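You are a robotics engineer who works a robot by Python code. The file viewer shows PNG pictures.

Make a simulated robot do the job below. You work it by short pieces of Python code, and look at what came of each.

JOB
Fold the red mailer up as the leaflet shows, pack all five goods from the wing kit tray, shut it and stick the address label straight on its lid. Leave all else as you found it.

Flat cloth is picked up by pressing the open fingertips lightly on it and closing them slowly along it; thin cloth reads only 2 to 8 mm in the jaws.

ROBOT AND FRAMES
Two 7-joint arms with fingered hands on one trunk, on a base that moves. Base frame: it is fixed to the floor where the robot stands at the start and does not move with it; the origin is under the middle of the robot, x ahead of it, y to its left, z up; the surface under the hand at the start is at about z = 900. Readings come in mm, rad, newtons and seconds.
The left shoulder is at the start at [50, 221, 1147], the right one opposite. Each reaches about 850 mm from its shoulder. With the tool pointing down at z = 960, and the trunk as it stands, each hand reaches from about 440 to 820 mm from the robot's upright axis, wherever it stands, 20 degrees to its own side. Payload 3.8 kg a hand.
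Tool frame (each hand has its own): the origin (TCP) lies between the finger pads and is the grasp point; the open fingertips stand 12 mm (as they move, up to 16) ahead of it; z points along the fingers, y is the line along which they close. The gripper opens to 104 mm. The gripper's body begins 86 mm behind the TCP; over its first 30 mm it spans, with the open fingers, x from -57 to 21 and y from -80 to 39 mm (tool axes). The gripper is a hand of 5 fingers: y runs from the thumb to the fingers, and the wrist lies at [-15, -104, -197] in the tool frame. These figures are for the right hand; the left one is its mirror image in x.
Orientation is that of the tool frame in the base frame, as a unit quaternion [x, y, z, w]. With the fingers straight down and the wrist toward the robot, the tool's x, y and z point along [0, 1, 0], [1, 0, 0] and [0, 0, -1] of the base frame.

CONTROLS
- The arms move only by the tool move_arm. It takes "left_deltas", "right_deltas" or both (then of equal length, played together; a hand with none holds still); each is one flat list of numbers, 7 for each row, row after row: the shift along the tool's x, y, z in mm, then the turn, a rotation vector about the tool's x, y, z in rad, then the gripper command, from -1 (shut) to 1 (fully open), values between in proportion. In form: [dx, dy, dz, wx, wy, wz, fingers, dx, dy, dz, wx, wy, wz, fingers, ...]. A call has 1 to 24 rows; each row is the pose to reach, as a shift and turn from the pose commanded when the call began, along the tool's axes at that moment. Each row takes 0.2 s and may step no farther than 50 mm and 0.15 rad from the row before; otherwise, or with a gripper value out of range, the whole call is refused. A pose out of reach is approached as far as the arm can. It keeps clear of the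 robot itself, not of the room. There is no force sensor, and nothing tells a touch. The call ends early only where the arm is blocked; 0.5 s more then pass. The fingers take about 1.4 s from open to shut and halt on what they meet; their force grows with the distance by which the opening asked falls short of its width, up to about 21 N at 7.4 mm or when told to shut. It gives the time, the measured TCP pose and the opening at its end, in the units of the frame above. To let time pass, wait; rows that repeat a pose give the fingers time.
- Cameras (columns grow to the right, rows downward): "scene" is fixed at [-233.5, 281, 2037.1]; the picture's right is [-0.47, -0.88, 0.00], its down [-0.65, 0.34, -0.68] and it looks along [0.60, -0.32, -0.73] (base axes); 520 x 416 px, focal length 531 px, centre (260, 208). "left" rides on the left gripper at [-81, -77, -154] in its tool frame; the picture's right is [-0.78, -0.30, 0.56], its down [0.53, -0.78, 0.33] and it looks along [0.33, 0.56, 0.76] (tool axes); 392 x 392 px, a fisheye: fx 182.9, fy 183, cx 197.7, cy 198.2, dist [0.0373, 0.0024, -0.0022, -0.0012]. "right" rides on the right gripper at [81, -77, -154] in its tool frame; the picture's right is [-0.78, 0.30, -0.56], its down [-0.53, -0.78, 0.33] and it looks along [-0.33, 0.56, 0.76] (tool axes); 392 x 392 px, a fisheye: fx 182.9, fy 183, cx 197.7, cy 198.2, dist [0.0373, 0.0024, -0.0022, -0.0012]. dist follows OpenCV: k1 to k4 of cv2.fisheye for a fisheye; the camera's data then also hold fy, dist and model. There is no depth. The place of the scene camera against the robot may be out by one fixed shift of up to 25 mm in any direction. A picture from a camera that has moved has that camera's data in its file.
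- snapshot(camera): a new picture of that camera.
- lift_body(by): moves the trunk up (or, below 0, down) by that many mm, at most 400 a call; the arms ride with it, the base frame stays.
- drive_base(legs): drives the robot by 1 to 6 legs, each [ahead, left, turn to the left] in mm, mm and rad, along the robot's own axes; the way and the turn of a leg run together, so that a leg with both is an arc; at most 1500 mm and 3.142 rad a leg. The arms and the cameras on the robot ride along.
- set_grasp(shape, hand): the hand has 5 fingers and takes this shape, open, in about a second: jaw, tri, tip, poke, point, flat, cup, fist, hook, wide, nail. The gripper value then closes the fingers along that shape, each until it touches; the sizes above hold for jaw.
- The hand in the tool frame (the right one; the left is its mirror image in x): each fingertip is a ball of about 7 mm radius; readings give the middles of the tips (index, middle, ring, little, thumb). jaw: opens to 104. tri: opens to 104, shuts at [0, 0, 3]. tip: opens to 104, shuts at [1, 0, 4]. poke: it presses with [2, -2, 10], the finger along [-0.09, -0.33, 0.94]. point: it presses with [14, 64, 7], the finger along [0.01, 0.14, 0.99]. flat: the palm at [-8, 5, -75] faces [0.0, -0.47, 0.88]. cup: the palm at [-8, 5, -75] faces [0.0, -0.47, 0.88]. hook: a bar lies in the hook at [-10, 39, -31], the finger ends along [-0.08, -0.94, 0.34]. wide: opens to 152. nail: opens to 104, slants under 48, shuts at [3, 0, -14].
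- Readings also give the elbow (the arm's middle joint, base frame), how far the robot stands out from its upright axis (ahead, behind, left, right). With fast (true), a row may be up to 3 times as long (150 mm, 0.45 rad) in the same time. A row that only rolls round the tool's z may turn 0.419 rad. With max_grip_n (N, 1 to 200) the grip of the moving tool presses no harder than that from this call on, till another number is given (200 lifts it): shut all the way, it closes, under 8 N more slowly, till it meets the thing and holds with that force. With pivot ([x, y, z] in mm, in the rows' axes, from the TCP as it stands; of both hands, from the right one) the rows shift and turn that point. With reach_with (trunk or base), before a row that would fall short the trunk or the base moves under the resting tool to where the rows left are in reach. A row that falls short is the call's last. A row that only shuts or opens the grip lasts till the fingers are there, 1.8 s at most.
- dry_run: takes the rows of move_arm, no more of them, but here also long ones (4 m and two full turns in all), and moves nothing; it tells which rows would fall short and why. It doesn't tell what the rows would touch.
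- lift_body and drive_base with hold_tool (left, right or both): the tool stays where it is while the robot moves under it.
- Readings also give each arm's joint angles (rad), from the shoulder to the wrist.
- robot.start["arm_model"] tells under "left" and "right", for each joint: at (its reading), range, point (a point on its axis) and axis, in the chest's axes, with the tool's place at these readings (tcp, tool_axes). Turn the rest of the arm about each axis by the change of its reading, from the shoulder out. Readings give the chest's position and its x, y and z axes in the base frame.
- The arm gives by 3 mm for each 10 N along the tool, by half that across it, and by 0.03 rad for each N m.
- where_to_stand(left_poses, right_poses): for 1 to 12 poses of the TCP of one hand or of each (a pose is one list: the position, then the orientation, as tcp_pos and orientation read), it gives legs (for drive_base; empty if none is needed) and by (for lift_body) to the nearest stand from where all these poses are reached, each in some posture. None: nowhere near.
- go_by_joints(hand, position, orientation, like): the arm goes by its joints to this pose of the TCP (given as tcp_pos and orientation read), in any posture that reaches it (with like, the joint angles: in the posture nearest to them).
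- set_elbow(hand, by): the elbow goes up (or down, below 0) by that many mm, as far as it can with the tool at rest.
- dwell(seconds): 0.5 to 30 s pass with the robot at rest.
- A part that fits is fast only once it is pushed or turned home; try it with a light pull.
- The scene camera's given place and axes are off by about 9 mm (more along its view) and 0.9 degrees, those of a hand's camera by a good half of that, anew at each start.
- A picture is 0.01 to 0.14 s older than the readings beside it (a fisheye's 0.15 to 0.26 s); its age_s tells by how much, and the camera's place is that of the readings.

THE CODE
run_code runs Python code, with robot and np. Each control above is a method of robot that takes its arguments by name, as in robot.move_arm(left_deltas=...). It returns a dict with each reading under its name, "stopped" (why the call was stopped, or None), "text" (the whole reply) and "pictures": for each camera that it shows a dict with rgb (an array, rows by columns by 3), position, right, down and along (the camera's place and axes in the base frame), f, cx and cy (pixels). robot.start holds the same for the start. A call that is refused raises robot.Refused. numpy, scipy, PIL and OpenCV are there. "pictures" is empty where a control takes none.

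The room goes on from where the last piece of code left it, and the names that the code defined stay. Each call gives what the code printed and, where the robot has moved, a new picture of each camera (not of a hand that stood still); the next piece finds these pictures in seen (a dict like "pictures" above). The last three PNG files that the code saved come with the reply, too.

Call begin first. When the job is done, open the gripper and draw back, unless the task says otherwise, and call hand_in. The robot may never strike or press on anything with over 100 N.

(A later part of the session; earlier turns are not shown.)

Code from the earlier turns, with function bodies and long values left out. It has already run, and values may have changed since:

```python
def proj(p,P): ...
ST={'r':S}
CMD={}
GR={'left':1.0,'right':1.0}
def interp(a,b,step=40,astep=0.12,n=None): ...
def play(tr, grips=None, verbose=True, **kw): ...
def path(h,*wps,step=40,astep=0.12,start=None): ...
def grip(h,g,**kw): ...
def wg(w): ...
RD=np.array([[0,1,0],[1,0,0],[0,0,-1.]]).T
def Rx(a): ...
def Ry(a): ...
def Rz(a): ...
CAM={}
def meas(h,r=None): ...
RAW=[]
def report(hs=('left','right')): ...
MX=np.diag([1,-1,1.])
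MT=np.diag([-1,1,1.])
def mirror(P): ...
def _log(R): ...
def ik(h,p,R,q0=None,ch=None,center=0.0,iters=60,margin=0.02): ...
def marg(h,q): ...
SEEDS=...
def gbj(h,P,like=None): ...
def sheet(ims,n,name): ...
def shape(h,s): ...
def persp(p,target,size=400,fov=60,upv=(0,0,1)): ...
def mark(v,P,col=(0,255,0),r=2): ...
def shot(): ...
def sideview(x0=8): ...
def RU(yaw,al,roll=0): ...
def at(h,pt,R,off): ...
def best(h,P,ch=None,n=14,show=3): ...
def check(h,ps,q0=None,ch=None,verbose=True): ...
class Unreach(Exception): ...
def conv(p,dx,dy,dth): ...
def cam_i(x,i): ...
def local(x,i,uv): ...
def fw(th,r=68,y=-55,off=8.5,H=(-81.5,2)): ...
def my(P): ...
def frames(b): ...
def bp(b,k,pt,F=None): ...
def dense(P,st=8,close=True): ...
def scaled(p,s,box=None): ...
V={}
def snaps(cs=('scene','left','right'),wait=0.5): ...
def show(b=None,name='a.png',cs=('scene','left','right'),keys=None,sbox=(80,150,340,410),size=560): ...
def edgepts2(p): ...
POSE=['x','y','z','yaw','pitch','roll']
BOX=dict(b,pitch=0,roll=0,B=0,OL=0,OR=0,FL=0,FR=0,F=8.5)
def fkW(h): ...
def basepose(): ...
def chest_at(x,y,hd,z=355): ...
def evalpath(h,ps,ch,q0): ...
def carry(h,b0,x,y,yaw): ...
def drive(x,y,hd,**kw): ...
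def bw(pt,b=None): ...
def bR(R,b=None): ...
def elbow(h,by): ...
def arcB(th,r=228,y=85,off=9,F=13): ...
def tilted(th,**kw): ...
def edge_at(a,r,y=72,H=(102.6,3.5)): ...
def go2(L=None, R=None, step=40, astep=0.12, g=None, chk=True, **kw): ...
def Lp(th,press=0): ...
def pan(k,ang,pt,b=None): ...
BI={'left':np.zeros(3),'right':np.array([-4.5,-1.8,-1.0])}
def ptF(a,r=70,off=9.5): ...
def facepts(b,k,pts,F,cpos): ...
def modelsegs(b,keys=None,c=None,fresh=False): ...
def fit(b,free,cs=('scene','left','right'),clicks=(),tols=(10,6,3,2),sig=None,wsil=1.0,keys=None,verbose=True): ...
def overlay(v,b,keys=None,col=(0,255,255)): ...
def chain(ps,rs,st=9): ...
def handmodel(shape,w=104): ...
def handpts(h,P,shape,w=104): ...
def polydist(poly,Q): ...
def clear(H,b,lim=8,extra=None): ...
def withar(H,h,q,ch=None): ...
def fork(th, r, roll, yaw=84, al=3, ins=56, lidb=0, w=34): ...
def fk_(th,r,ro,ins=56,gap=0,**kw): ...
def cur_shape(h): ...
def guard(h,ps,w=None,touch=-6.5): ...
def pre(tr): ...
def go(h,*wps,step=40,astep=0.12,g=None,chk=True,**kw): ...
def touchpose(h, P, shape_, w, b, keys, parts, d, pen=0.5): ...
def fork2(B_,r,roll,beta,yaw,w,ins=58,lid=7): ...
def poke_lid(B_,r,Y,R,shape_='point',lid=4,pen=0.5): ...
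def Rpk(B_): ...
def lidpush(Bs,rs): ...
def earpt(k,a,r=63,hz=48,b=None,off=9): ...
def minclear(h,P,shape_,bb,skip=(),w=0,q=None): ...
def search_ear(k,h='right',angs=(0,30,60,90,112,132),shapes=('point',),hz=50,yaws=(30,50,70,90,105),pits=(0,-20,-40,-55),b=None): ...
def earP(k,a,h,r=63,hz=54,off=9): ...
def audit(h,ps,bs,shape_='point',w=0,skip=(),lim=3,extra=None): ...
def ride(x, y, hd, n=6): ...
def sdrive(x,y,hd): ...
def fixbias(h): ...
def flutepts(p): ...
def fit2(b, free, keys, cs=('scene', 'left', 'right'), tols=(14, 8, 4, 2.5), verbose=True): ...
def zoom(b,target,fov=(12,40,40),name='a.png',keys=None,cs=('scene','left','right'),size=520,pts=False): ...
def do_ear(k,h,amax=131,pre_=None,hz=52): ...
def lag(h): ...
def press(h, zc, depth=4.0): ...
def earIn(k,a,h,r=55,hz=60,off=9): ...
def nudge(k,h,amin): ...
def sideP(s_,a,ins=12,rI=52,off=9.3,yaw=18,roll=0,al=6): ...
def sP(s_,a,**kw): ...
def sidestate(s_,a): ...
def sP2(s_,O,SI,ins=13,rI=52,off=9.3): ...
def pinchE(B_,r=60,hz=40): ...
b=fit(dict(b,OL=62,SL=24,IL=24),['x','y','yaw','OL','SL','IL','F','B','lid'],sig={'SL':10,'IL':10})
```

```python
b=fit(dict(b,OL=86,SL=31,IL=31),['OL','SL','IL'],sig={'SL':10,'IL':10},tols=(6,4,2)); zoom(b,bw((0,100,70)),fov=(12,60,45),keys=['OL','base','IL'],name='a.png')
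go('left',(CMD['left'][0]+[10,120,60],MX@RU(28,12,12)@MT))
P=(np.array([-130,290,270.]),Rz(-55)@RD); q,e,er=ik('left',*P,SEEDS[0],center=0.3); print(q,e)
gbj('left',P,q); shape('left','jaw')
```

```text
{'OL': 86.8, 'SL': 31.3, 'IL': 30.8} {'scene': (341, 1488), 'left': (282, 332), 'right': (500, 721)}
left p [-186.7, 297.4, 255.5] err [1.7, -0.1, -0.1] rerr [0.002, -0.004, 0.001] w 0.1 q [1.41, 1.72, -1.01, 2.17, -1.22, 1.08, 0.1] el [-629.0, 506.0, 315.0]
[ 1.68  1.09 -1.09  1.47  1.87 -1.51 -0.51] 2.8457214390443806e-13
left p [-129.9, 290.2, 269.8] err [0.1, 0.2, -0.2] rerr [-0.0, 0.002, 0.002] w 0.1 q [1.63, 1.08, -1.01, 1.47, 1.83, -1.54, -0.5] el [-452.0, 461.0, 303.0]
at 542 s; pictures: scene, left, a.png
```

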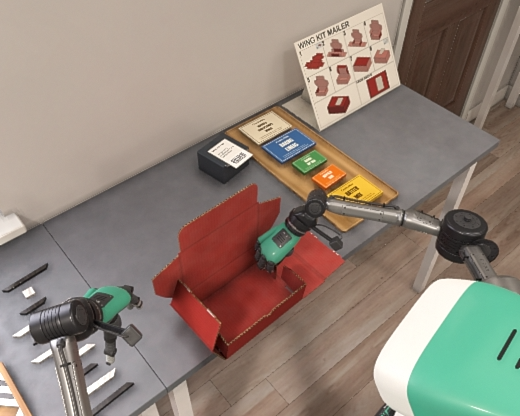

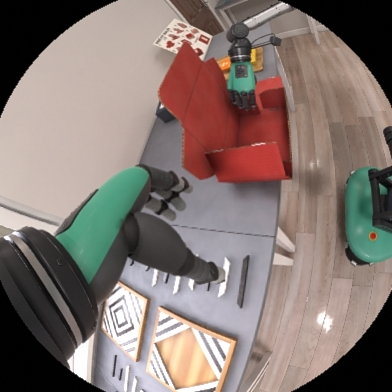

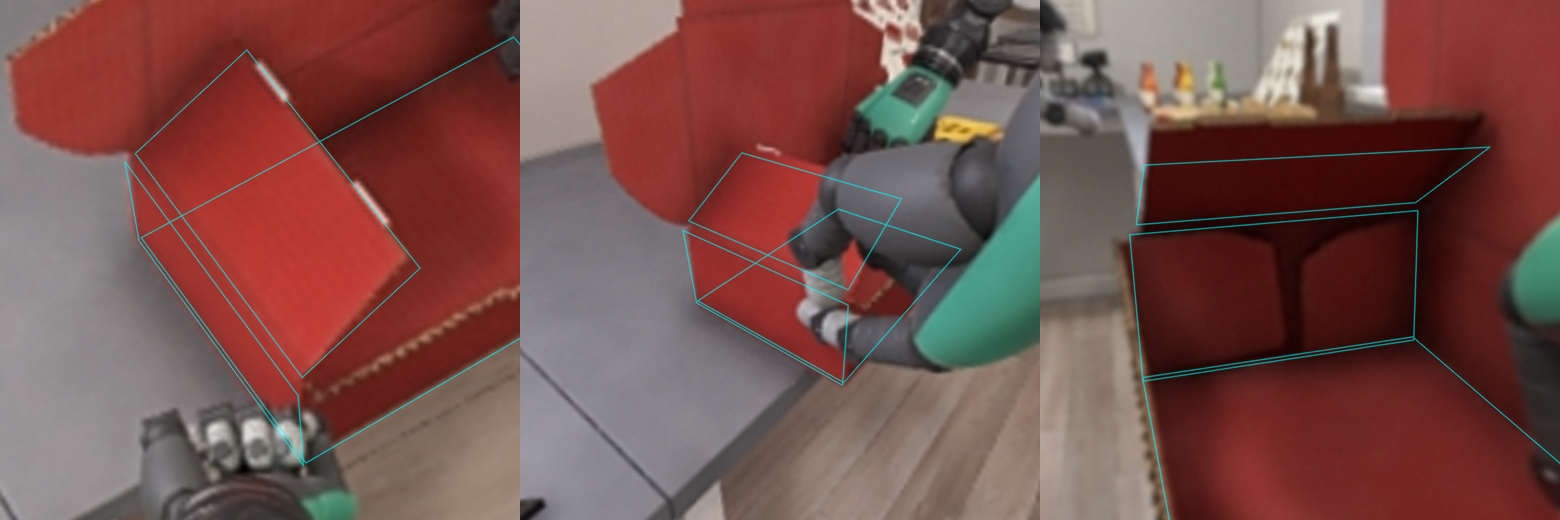

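```python
snaps()
b=fit(dict(b,OL=66,SL=24,IL=24),['x','y','yaw','OL','SL','IL','F','B','lid'],sig={'SL':10,'IL':10},tols=(7,4,2)); b=fit2(b,['OL','SL'],['IL','OL'])
zoom(b,bw((0,130,70)),fov=(12,45,45),keys=['OL','base','IL','FL','BL'],name='a.png')
def jawroll(s_,O,SI,r=60,gap=2,X0=-16,wmax=74,lift=0):
    h='left' if s_=='L' else 'right'; sy=1 if s_=='L' else -1
    bb=dict(BOX,**{'O'+s_:O,'S'+s_:min(SI/2,90),'I'+s_:SI-min(SI/2,90)}); a=O+SI
    c=bp(dict(bb,x=0,y=0,yaw=0),'I'+s_,(X0+3,sy*(214+r),-9-lift)); c[1]*=sy
    pit=np.interp(a,[100,140,175],[-26,-14,0])
    w=float(np.clip(126.5+7.5+gap-c[1]-15,0,wmax)) if a>172 else wmax
    R=Rz(90)@Ry(pit)@RD; p=c*[1,-1,1]-R@np.array([-3,w/2+7.5,3.5])
    if h=='left': p,R=mirror((p,R))
    return (bw(p)-BI[h],bR(R)),w,bb
BI['left']=np.zeros(3); BOX.update(x=b['x'],y=b['y'],yaw=b['yaw'],B=87.5,lid=3.5)
SEQ=[(64,46,0),(75,52,0),(86,60,0),(90,72,0),(90,90,14),(90,105,10),(90,120,5),(90,135,2),(90,150,1),(90,165,0.5),(90,178,0)]
q=np.array(ST['r']['left_joint angles']); HR=handpts('right',meas('right'),'jaw',3)
for O,SI,gp in SEQ:
    P,w,bb=jawroll('L',O,SI,gap=gp); q,e,er=ik('left',*P,q); print(O,SI,P[0],round(w),round(e),'%.2f'%marg('left',q),clear(handpts('left',P,'jaw',w),bb,5,HR))
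```

```text
{'x': -100.8, 'y': -16.1, 'yaw': 1.4, 'OL': 67.4, 'SL': 22.5, 'IL': 21.2, 'F': 83.2, 'B': 87.8, 'lid': 4.1} {'scene': (329, 1421), 'left': (279, 448), 'right': (573, 720)}
{'OL': 68.5, 'SL': 22.4} {'scene': 179, 'left': 49, 'right': 51}
64 46 [-121.52  174.63  128.59] 74 0 0.63 {'index-IL': 0.9, 'middle-IL': 0.2, 'ring-IL': 2.2}
75 52 [-120.72  142.38  131.58] 74 0 0.69 {'index-IL': 0.9, 'middle-IL': 0.1, 'ring-IL': 2.8}
86 60 [-119.93  110.18  125.99] 74 0 0.71 {'index-IL': 0.9, 'middle-IL': -0.1, 'ring-IL': 3.2}
90 72 [-119.53   94.11  116.53] 74 0 0.70 {'index-IL': 0.8, 'middle-IL': -0.2, 'ring-IL': 3.5}
90 90 [-119.36   87.13  101.66] 74 0 0.69 {'index-IL': 0.7, 'middle-IL': -0.3, 'ring-IL': 3.7}
90 105 [-119.3    84.65   85.03] 71 0 0.72 {'index-IL': 0.6, 'middle-IL': -0.4, 'ring-IL': 3.7}
90 120 [-119.28   83.77   68.79] 62 0 0.74 {'index-IL': 0.4, 'middle-IL': -0.5, 'ring-IL': 3.5, 'thumb-FL': 1.9}
90 135 [-119.33   85.87   54.  ] 52 0 0.77 {'index-IL': 0.2, 'middle-IL': -0.5, 'ring-IL': 3.0, 'thumb-FL': -0.8, 'thumb-OL': 2.7, 'thumb-SL': 3.1}
90 150 [-119.45   90.7    41.61] 41 0 0.78 {'index-IL': 0.0, 'middle-IL': -0.5, 'ring-IL': 2.4, 'thumb-FL': -1.7, 'thumb-OL': 1.7, 'thumb-SL': 4.8}
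90 165 [-119.61   97.13   32.42] 27 0 0.79 {'index-IL': -0.2, 'middle-IL': -0.4, 'ring-IL': 1.6, 'thumb-FL': -2.1, 'thumb-OL': 1.2}
90 178 [-119.76  103.41   27.49] 13 0 0.79 {'index-IL': -0.3, 'middle-IL': -0.3, 'ring-IL': 0.8, 'little-IL': 2.6, 'thumb-FL': -2.5, 'thumb-OL': 0.7}
at 543 s; pictures: scene, a.png
```

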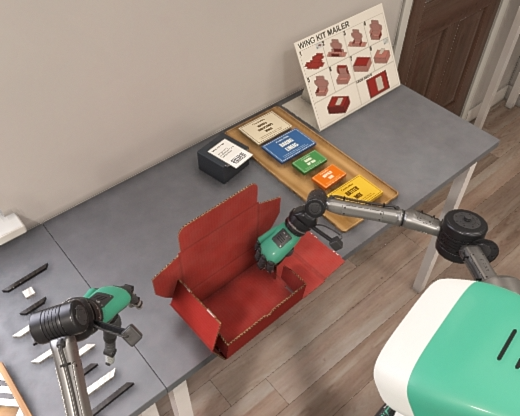

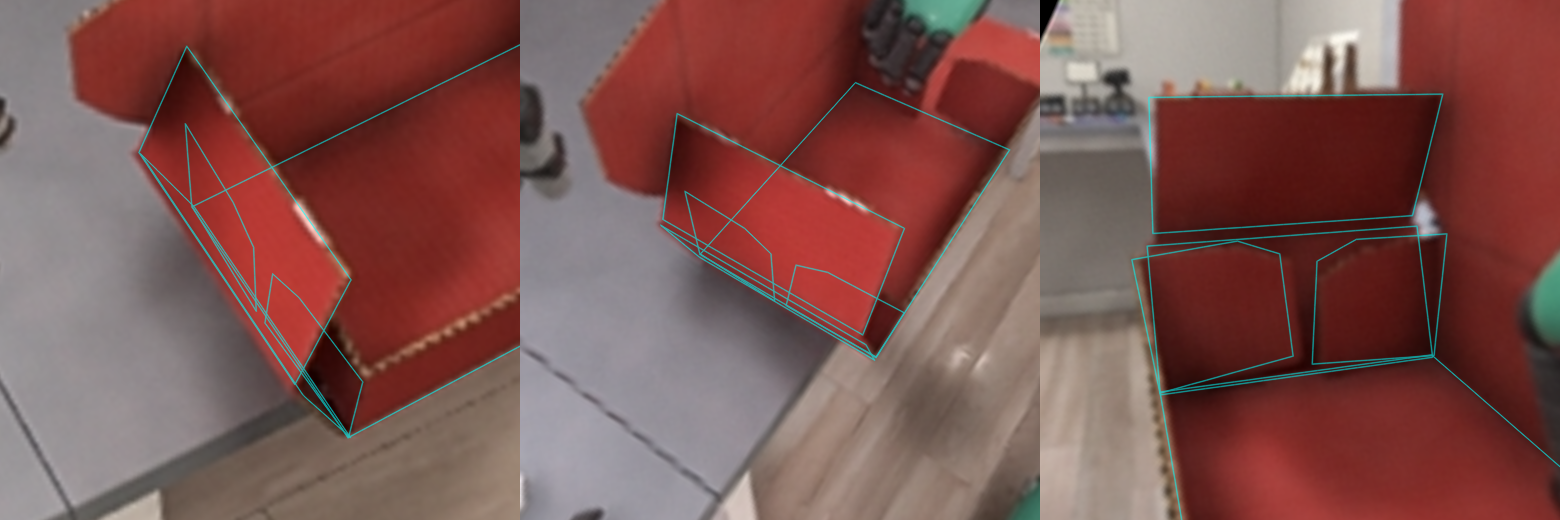

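```python
BOX.update(OL=68,SL=22,IL=22,F=83.3)
P=(np.array([-225,165,110.]),Rz(-25)@Ry(-10)@RD)
W=[(np.array([-200,230,220.]),Rz(-40)@RD),P]
tr=path('left',*W); audit('left',tr,[BOX]*len(tr),'jaw',104,lim=8)
go('left',*W); snaps()
b=fit(BOX,['x','y','z','yaw','OL','SL','F','B','lid'],tols=(5,3,2)); b=fit2(dict(b,FL=93,BL=88),['F','FL','BL'],['F','FL','BL'])
zoom(b,bw((0,120,70)),fov=(10,35,40),keys=['OL','base','IL','FL','BL','F'],name='a.png',size=560)
```

```text
audit left {'index-IL': 0.6}
Traceback (most recent call last):
  File "code93", line 5, in <module>
    tr=path('left',*W); audit('left',tr,[BOX]*len(tr),'jaw',104,lim=8)
                        ~~~~~^^^^^^^^^^^^^^^^^^^^^^^^^^^^^^^^^^^^^^^^^
  File "code68", line 16, in audit
    if worst and min(worst.values())<lim: raise Unreach('audit')
                                          ^^^^^^^^^^^^^^^^^^^^^^
Unreach: audit
at 543 s; pictures: none, as the robot has not moved
```

```python
P=(np.array([-262,175,100.]),Rz(-28)@Ry(-8)@RD)
W=[(np.array([-250,230,200.]),Rz(-40)@RD),P]
tr=path('left',*W); audit('left',tr,[BOX]*len(tr),'jaw',104,lim=8)
go('left',*W); snaps()
b=fit(BOX,['x','y','z','yaw','OL','SL','F','B','lid'],tols=(5,3,2)); b=fit2(dict(b,FL=93,BL=88),['F','FL','BL'],['F','FL','BL'])
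zoom(b,bw((0,120,70)),fov=(10,30,40),keys=['OL','base','IL','FL','BL','F'],name='a.png',size=560)
zoom(None,bw((0,120,70)),fov=(10,30,40),name='b.png',size=560)
```

```text
audit left {}
Traceback (most recent call last):
  File "code94", line 5, in <module>
    go('left',*W); snaps()
    ~~^^^^^^^^^^^
  File "code52", line 22, in go
    if chk: (pre(tr) if len(tr[h])>1 else guard(h,tr[h]))
             ~~~^^^^
  File "code52", line 19, in pre
    _pre(tr)
    ~~~~^^^^
  File "code23", line 19, in pre
    if 'every row is in reach' not in t: raise Unreach(t[:600])
                                         ^^^^^^^^^^^^^^^^^^^^^^
Unreach: left hand would fall short: row 7 (row 7: joint 4 at its end (1 is at the shoulder); short by 5.0 mm and 0.017 rad; the last pose is in reach with the trunk moved by 50.0 mm; with reach_with the robot looks for a place from which the rows are in reach)
left fingertips at the last pose, as now bent (base frame): [[270.0, 106.0, 1005.0], [276.0, 122.0, 1004.0], [280.0, 138.0, 1008.0], [277.0, 154.0, 1025.0], [160.0, 142.0, 990.0]]
at 543 s; pictures: scene
```

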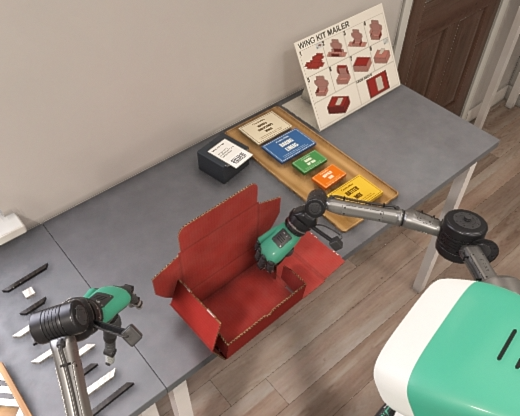

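```python
P=(np.array([-250,135,110.]),Rz(-48)@Ry(0)@RD); print(P[0]+P[1]@CAM['left'][0])
W=[(np.array([-235,220,200.]),Rz(-55)@RD),P]
tr=path('left',*W); audit('left',tr,[BOX]*len(tr),'jaw',104,lim=8)
go('left',*W); snaps()
b=fit(BOX,['x','y','z','yaw','OL','SL','F','B','lid'],tols=(5,3,2)); b=fit2(dict(b,FL=93,BL=88),['F','FL','BL'],['F','FL','BL'])
zoom(b,bw((0,120,70)),fov=(10,30,40),keys=['OL','base','IL','FL','BL','F'],name='a.png',size=560)
zoom(None,bw((0,120,70)),fov=(10,30,40),name='b.png',size=560)
```

```text
[-361.32  137.44  262.4 ]
  audit left {'middle-IL': 8.4, 'ring-IL': 1.7, 'little-IL': -7.9}
Traceback (most recent call last):
  File "code95", line 4, in <module>
    tr=path('left',*W); audit('left',tr,[BOX]*len(tr),'jaw',104,lim=8)
                        ~~~~~^^^^^^^^^^^^^^^^^^^^^^^^^^^^^^^^^^^^^^^^^
  File "code68", line 16, in audit
    if worst and min(worst.values())<lim: raise Unreach('audit')
                                          ^^^^^^^^^^^^^^^^^^^^^^
Unreach: audit
at 543 s; pictures: none, as the robot has not moved
```

```python
HM={'right':np.array([(170,295),(180,255),(225,215),(205,190),(215,160),(262,152),(310,185),(350,222),(392,215),(392,392),(300,392),(300,290),(275,268),(200,305)],float)}
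HM['left']=HM['right']*[-1,1]+[395,5]
def camat(h,P):
    C=P[1]@CAM[h][1]; p=dict(RAW[-1] if RAW[-1]['name']==h else [r for r in RAW if r['name']==h][-1]); p.update(position=P[0]+P[1]@CAM[h][0],right=C[:,0],down=C[:,1],along=C[:,2]); return p
def findview(h,cpos,targets,b=None,n=1500,lim=15,sp=15,extra=None,seed=0):
    rng=np.random.default_rng(seed); b=b or BOX; out=[]; sy=1 if h=='right' else -1; q0=np.array(ST['r'][h+'_joint angles'])
    for i in range(n):
        R=Rz(sy*rng.uniform(-20,110))@Ry(rng.uniform(-50,20))@Rx(rng.uniform(-30,30))@RD
        c=np.array(cpos)+rng.normal(0,sp,3); P=(c-R@CAM[h][0],R); uv=proj(camat(h,P),np.array(targets,float))
        if np.linalg.norm(uv-[198,198],axis=1).max()>178: continue
        if polydist(HM[h],np.c_[uv,np.zeros(len(uv))]).min()<4: continue
        out.append((np.linalg.norm(c-cpos)/15+np.linalg.norm(_log(R@CMD[h][1].T)),P))
    out.sort(key=lambda t:t[0])
    for s,P in out[:80]:
        q,e,er=ik(h,*P,q0)
        if e>1 or marg(h,q)<0.12: continue
        c=clear(withar(handpts(h,P,cur_shape(h),(GR[h]+1)*52),h,q),b,lim,extra)
        if not c: return P
    raise Unreach('no view %d'%len(out))
P=findview('left',(-260,112,230),[bw((-85,125,80)),bw((80,125,80)),bw((0,100,20))],extra=HR); print(P,P[0]+P[1]@CAM['left'][0])
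W=[(P[0]+[0,40,90],P[1]),P]
tr=path('left',*W); audit('left',tr,[BOX]*len(tr),'jaw',104,lim=8)
go('left',*W); snaps()
b=fit(BOX,['x','y','z','yaw','OL','SL','F','B','lid'],tols=(5,3,2)); b=fit2(dict(b,FL=93,BL=88),['F','FL','BL'],['F','FL','BL'])
zoom(b,bw((0,120,70)),fov=(10,36,40),keys=['OL','base','IL','FL','BL','F'],name='a.png',size=560)
```

```text
(array([-151.36,  192.82,  101.43]), array([[ 0.18,  0.97,  0.14],
       [ 0.98, -0.19,  0.08],
       [ 0.11,  0.12, -0.99]])) [-261.33  115.39  233.85]
  audit left {}
left p [-151.3, 193.4, 100.9] err [0.1, 0.6, -0.5] rerr [-0.003, 0.003, -0.0] w 101.1 q [1.37, 1.17, -1.28, 2.19, 0.84, -1.2, 0.88] el [-479.0, 470.0, 261.0]
{'x': -101.9, 'y': -16.7, 'z': 5.2, 'yaw': 1.7, 'OL': 68.1, 'SL': 21.5, 'F': 83.3, 'B': 88.0, 'lid': 3.8} {'scene': (305, 1454), 'left': (376, 390), 'right': (561, 713)}
{'F': 84.0, 'FL': 95.5, 'BL': 95.6} {'scene': 245, 'left': 760, 'right': 14}
at 545 s; pictures: scene, left, a.png
```

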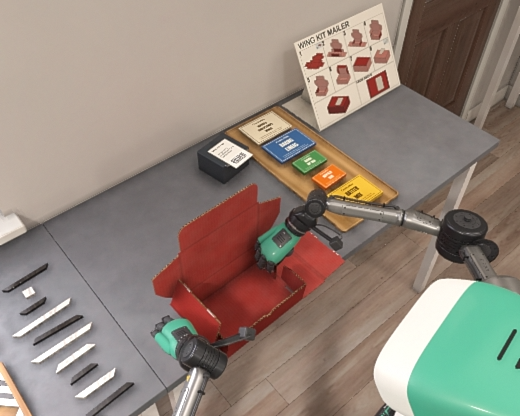

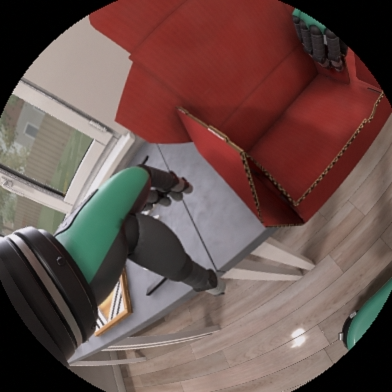

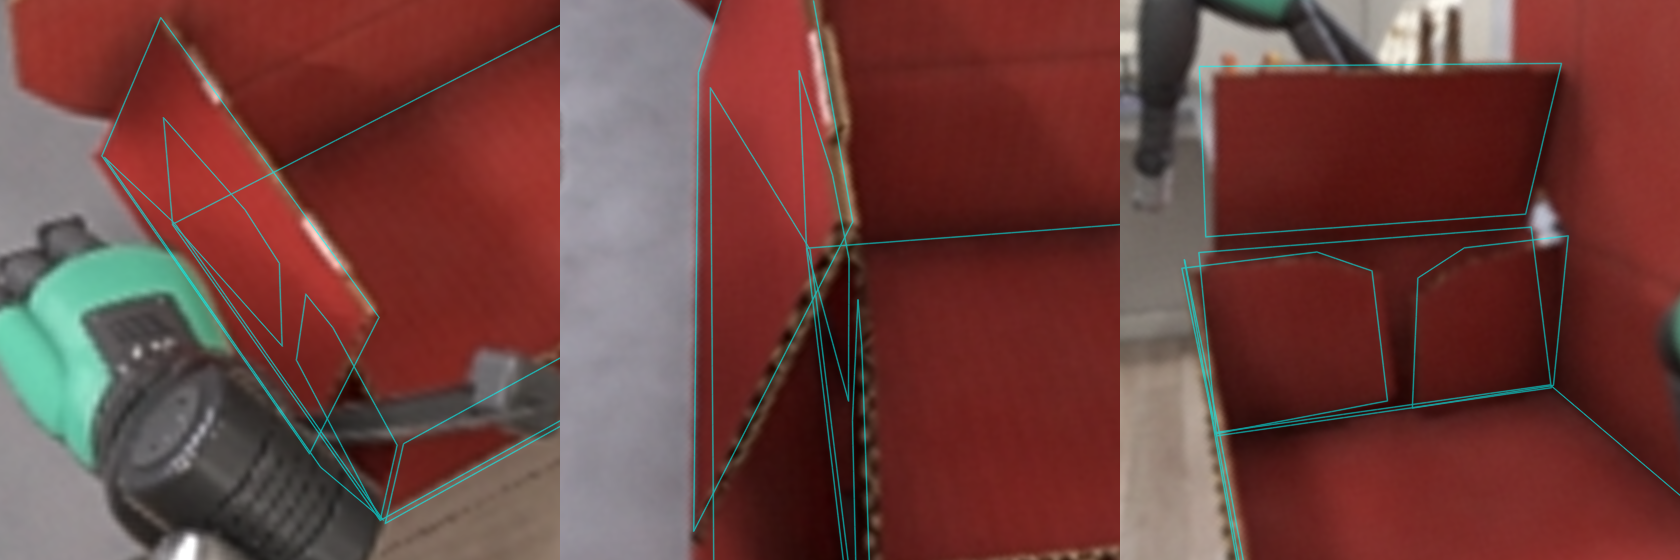

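```python
import inspect
snaps(wait=0.5)
show(BOX,'a.png',sbox=(80,140,360,416))
show(None,'b.png',sbox=(80,140,360,416))
report(['left','right'])
```

```text
left p [-151.3, 193.7, 101.2] err [0.1, 0.9, -0.2] rerr [-0.002, 0.002, -0.002] w 101.1 q [1.37, 1.17, -1.28, 2.19, 0.84, -1.2, 0.88] el [-479.0, 470.0, 261.0]
right p [-75.8, -127.1, 44.6] err [-0.2, 2.3, 3.0] rerr [0.001, -0.004, 0.003] w 0.4 q [1.41, 0.75, -1.35, 1.42, 1.82, -1.04, -1.13] el [-388.0, -404.0, 238.0]
at 546 s; pictures: scene, a.png, b.png
```

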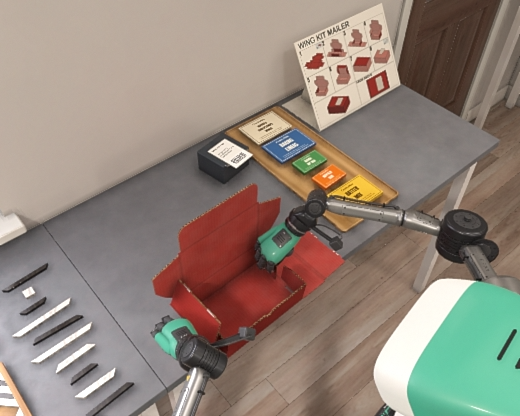

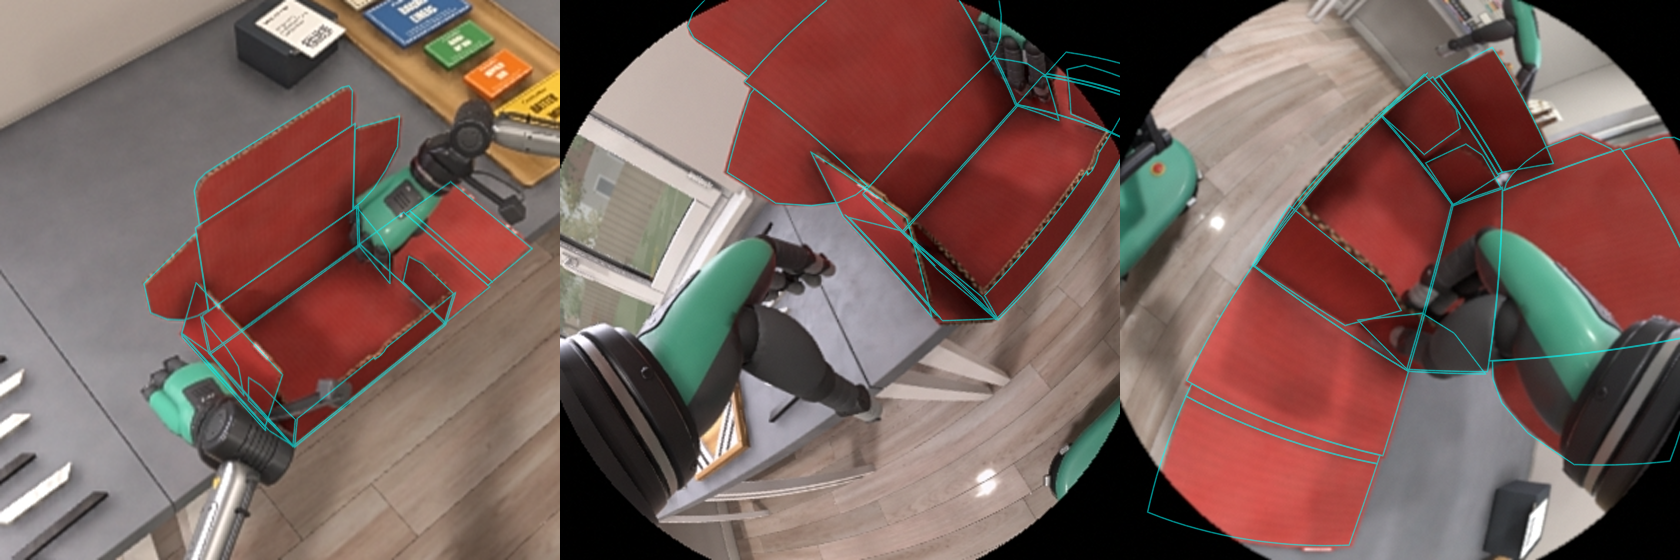

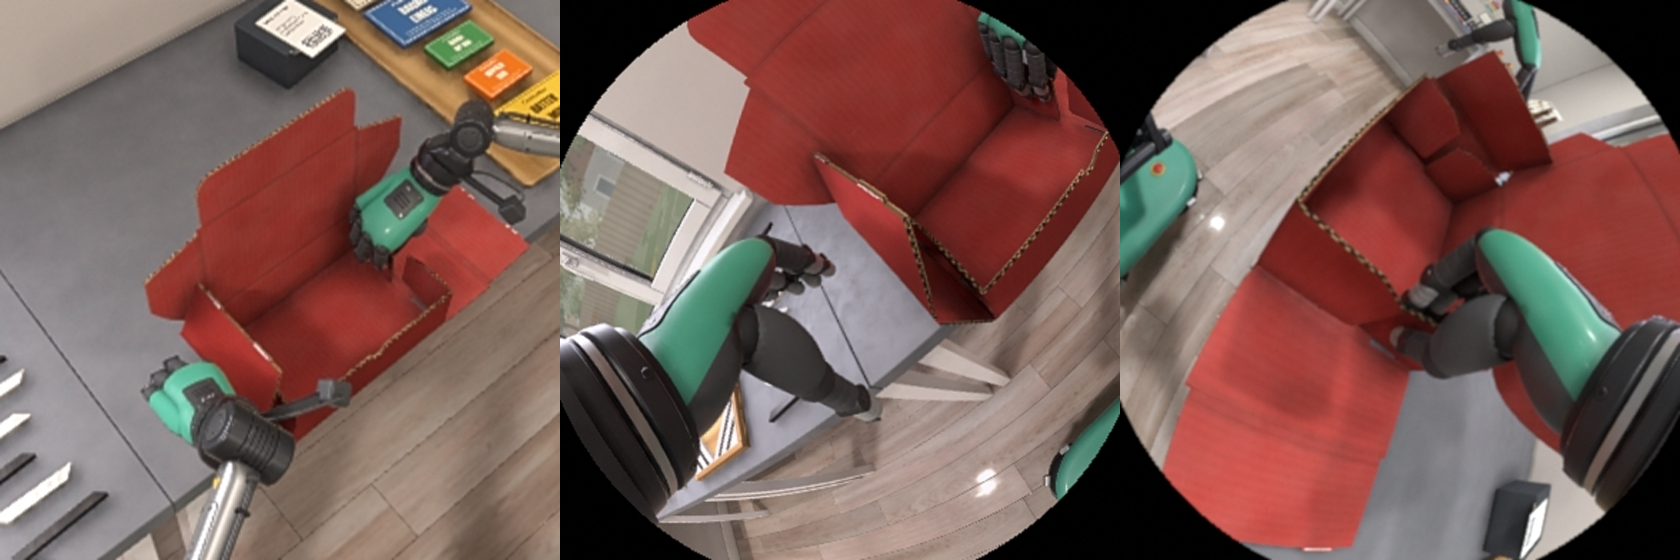

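```python
b=dict(BOX,x=-101.5,y=-16.5,yaw=1.5,FL=95.5,BL=95.6)
zoom(None,bw([0,120,50]),fov=(10,70,50),name='a.png',size=620)
zoom(b,bw([0,120,50]),fov=(10,70,50),name='b.png',size=620)
v=persp(V['right'],bw([0,-200,0]),800,90); sheet([v['rgb']],1,'c.png')
```

```text
at 546 s; pictures: a.png, b.png, c.png
```

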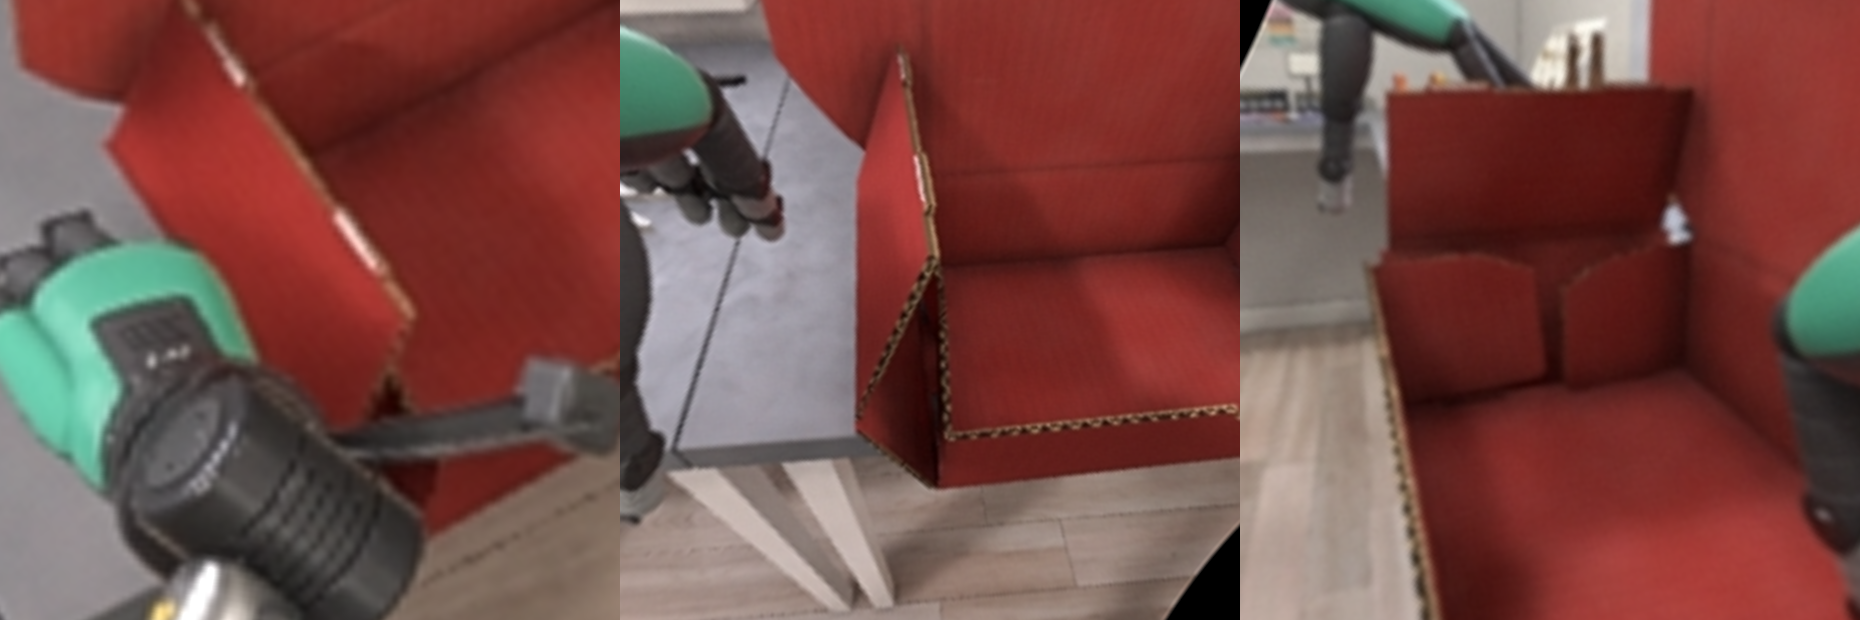

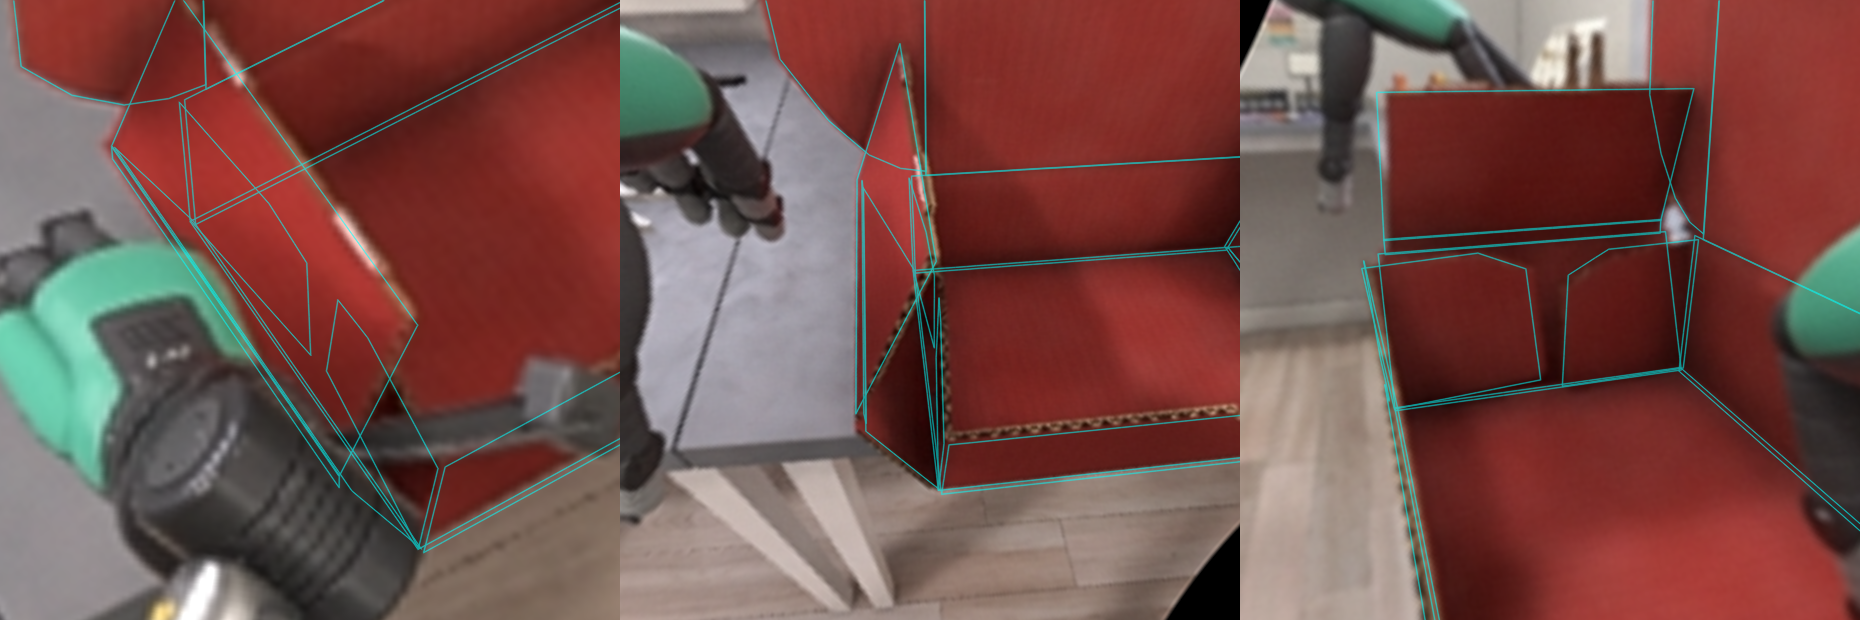

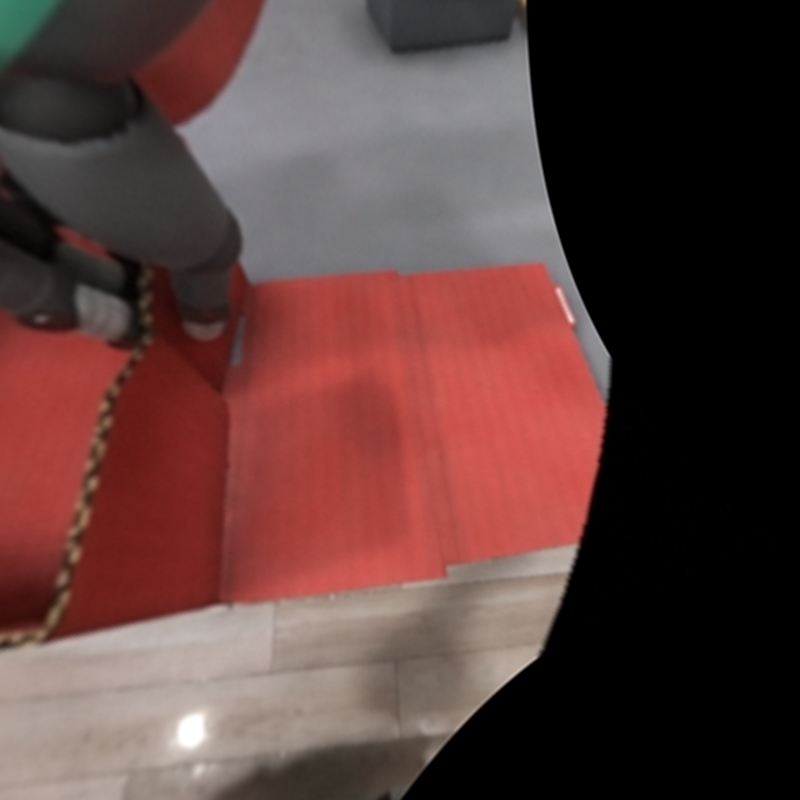

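```python
BOX.update(x=-101.5,y=-16.5,yaw=1.5,FL=95,BL=95,B=88,F=83.5)
SEQ=[(64,46,0),(75,52,0),(86,60,0),(90,72,0),(90,90,14),(90,105,10),(90,120,5),(90,135,2),(90,150,1),(90,165,0.5),(90,178,0)]
for O,SI,gp in SEQ:
    P,w,bb=jawroll('L',O,SI,gap=gp); print(O,SI,np.round(P[0],1),w)
P0,w0,bb0=jawroll('L',68,44,lift=22)
h='left'
W=[(CMD[h][0]+[-10,25,70],CMD[h][1]),(P0[0]+[0,20,10],P0[1]),P0]
tr=path(h,*W,step=15,astep=0.08)
RH=withar(handpts('right',CMD['right'],'jaw',0),'right',np.array(ST['r']['right_joint angles']))
try: audit(h,tr,[BOX]*len(tr),'jaw',w=90,extra=RH)
except Unreach as e: print(e)
check(h,tr)
```

```text
64 46 [-122.5  174.2  128.6] 74
75 52 [-121.7  142.   131.6] 74
86 60 [-120.8  109.8  126. ] 74
90 72 [-120.4   93.7  116.5] 74
90 90 [-120.2   86.7  101.7] 73.65685424949237
90 105 [-120.1   84.2   85. ] 70.6317477055967
90 120 [-120.1   83.4   68.8] 62.38972745734185
90 135 [-120.2   85.5   54. ] 52.181404161962064
90 150 [-120.3   90.3   41.6] 40.52163524437253
90 165 [-120.5   96.7   32.4] 26.654034033743358
90 178 [-120.6  103.    27.5] 13.087268806573121
  audit left {}
  check left True margin,joint,row (0.31, 4, 4) q end [1.3, 0.94, -1.07, 1.33, 2.29, -1.35, -1.26]
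at 546 s; pictures: none, as the robot has not moved
```

```python
go(h,W[0],step=25)
go(h,W[1],step=25,g=wg(74))
fixbias(h)
P0,w0,bb0=jawroll('L',68,44,lift=12)
go(h,P0,step=10)
def rollrun(s_,seq,step=6,astep=0.05):
    h='left' if s_=='L' else 'right'; tr=[];gs=[];cur=CMD[h]; w0=(GR[h]+1)*52
    for e in seq:
        O,SI,gp=e[:3]; P,w,bb=jawroll(s_,O,SI,gap=gp,**(e[3] if len(e)>3 else {})); L=interp(cur,P,step,astep); tr+=L; gs+=[wg(x) for x in np.linspace(w0,w,len(L)+1)[1:]]; cur=P; w0=w
    pre({h:tr}) if len(tr)>1 else None
    if not play({h:tr},{h:gs}): raise Unreach('stopped')
    return bb
bb=rollrun('L',[(68,46,0),(76,52,0),(86,60,0),(90,72,0),(90,90,14)])
snaps(wait=0.6); report(['left','right'])
show(bb,'a.png',sbox=(80,140,360,416))
zoom(None,bw([0,100,60]),fov=(12,75,55),name='b.png',size=600)
```

```text
left p [-162.8, 218.1, 171.4] err [-1.5, 0.3, -0.0] rerr [-0.002, -0.001, -0.002] w 101.1 q [1.47, 1.25, -1.16, 2.21, 1.05, -1.29, 0.76] el [-495.0, 480.0, 281.0]
left p [-122.2, 207.0, 149.2] err [0.7, -0.1, 0.1] rerr [-0.002, -0.001, -0.002] w 75.8 q [1.34, 0.97, -1.06, 1.31, 2.32, -1.4, -1.27] el [-431.0, 445.0, 241.0]
  bias left [0.22 0.04 0.05]
left p [-122.9, 177.6, 135.4] err [-0.1, -0.2, 0.1] rerr [-0.0, -0.001, -0.002] w 75.8 q [1.31, 0.94, -1.07, 1.36, 2.29, -1.33, -1.24] el [-429.0, 437.0, 236.0]
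left p [-120.3, 85.3, 102.1] err [0.1, -1.4, 0.5] rerr [-0.006, 0.003, 0.001] w 76.5 q [1.49, 0.7, -1.29, 1.43, 1.9, -1.28, -0.87] el [-374.0, 380.0, 260.0]
left p [-120.1, 85.5, 101.9] err [0.4, -1.2, 0.3] rerr [-0.006, 0.001, 0.001] w 76.4 q [1.49, 0.7, -1.29, 1.43, 1.9, -1.28, -0.87] el [-377.0, 380.0, 256.0]
right p [-76.4, -127.9, 43.3] err [-0.7, 1.5, 1.7] rerr [-0.002, 0.001, 0.002] w 0.1 q [1.41, 0.75, -1.35, 1.43, 1.82, -1.04, -1.12] el [-389.0, -407.0, 239.0]
at 557 s; pictures: scene, left, a.png, b.png
```

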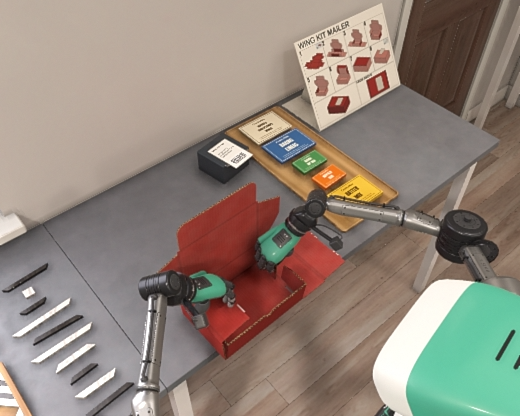

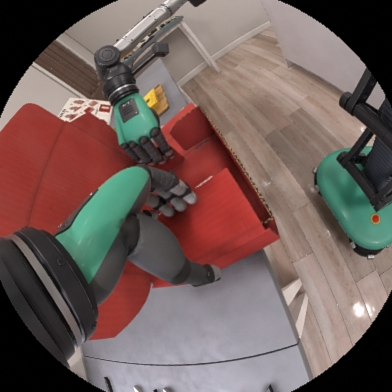

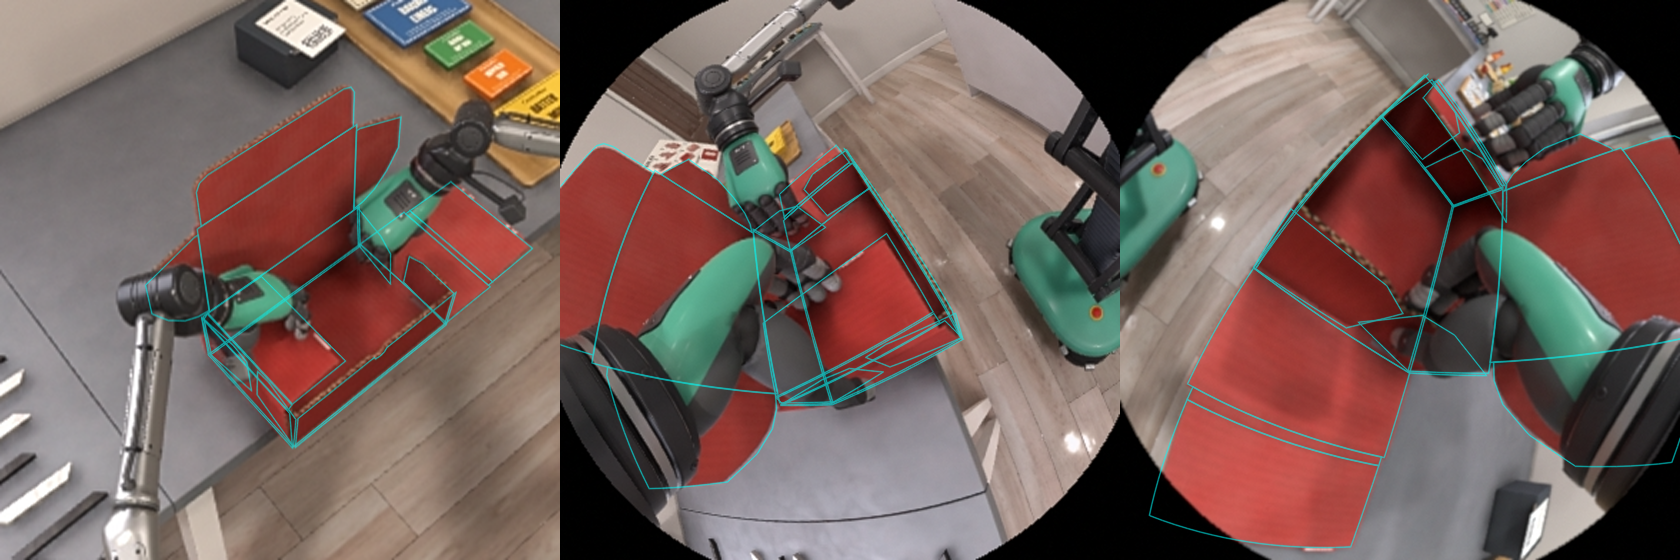

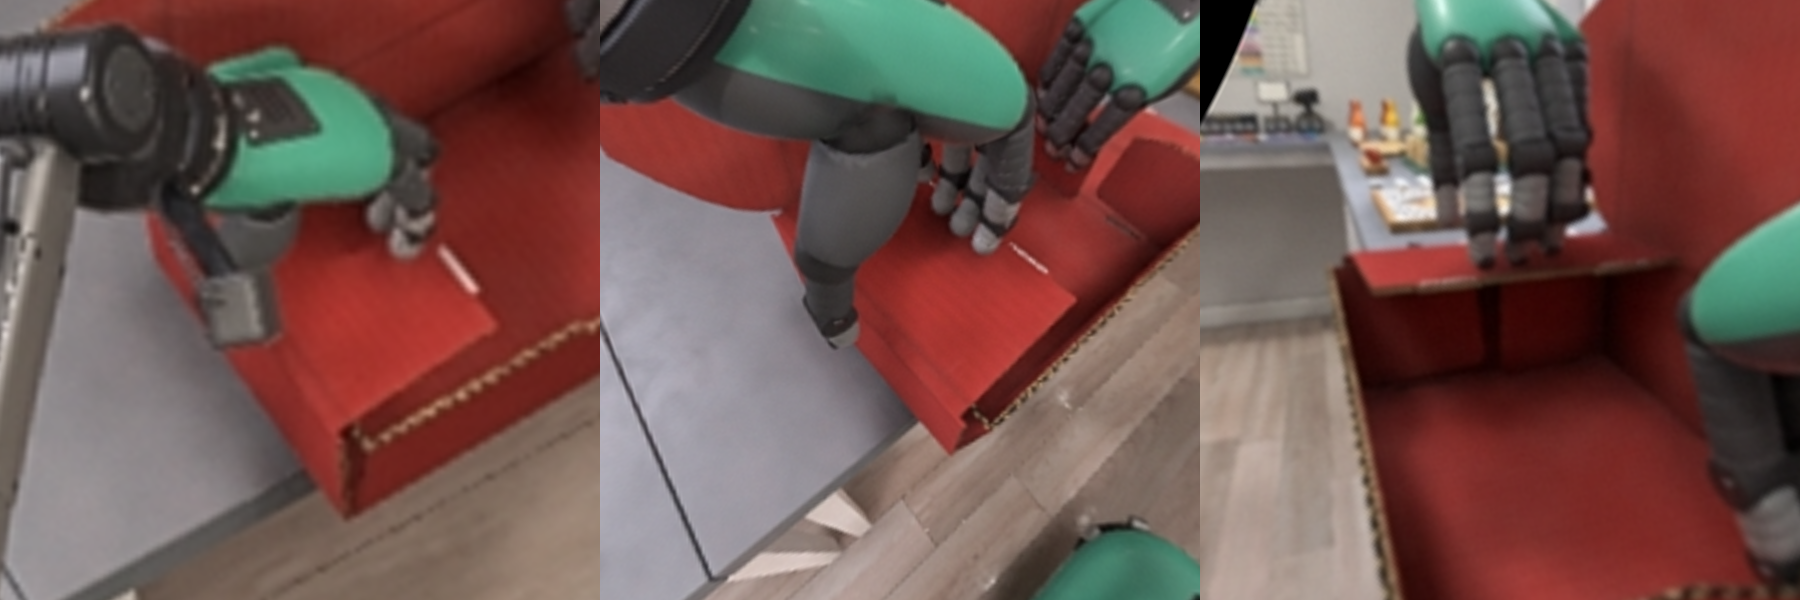

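```python
bb=rollrun('L',[(90,105,10),(90,120,5),(90,135,2)])
snaps(wait=0.6); report(['left','right'])
zoom(bb,bw([0,100,50]),fov=(12,75,55),name='a.png',size=600)
zoom(None,bw([0,100,50]),fov=(12,75,55),name='b.png',size=600)
```

```text
left p [-118.1, 85.5, 54.2] err [2.3, 0.0, 0.3] rerr [-0.006, 0.001, 0.001] w 52.0 q [1.44, 0.7, -1.34, 1.43, 1.89, -1.2, -0.93] el [-375.0, 385.0, 239.0]
left p [-118.1, 85.5, 54.2] err [2.3, 0.0, 0.3] rerr [-0.006, 0.001, 0.001] w 52.3 q [1.44, 0.7, -1.34, 1.43, 1.89, -1.2, -0.93] el [-375.0, 385.0, 239.0]
right p [-76.1, -128.3, 43.5] err [-0.5, 1.1, 1.9] rerr [-0.0, -0.002, 0.003] w 0.1 q [1.42, 0.76, -1.35, 1.43, 1.82, -1.04, -1.12] el [-389.0, -407.0, 236.0]
at 560 s; pictures: scene, left, a.png, b.png
```

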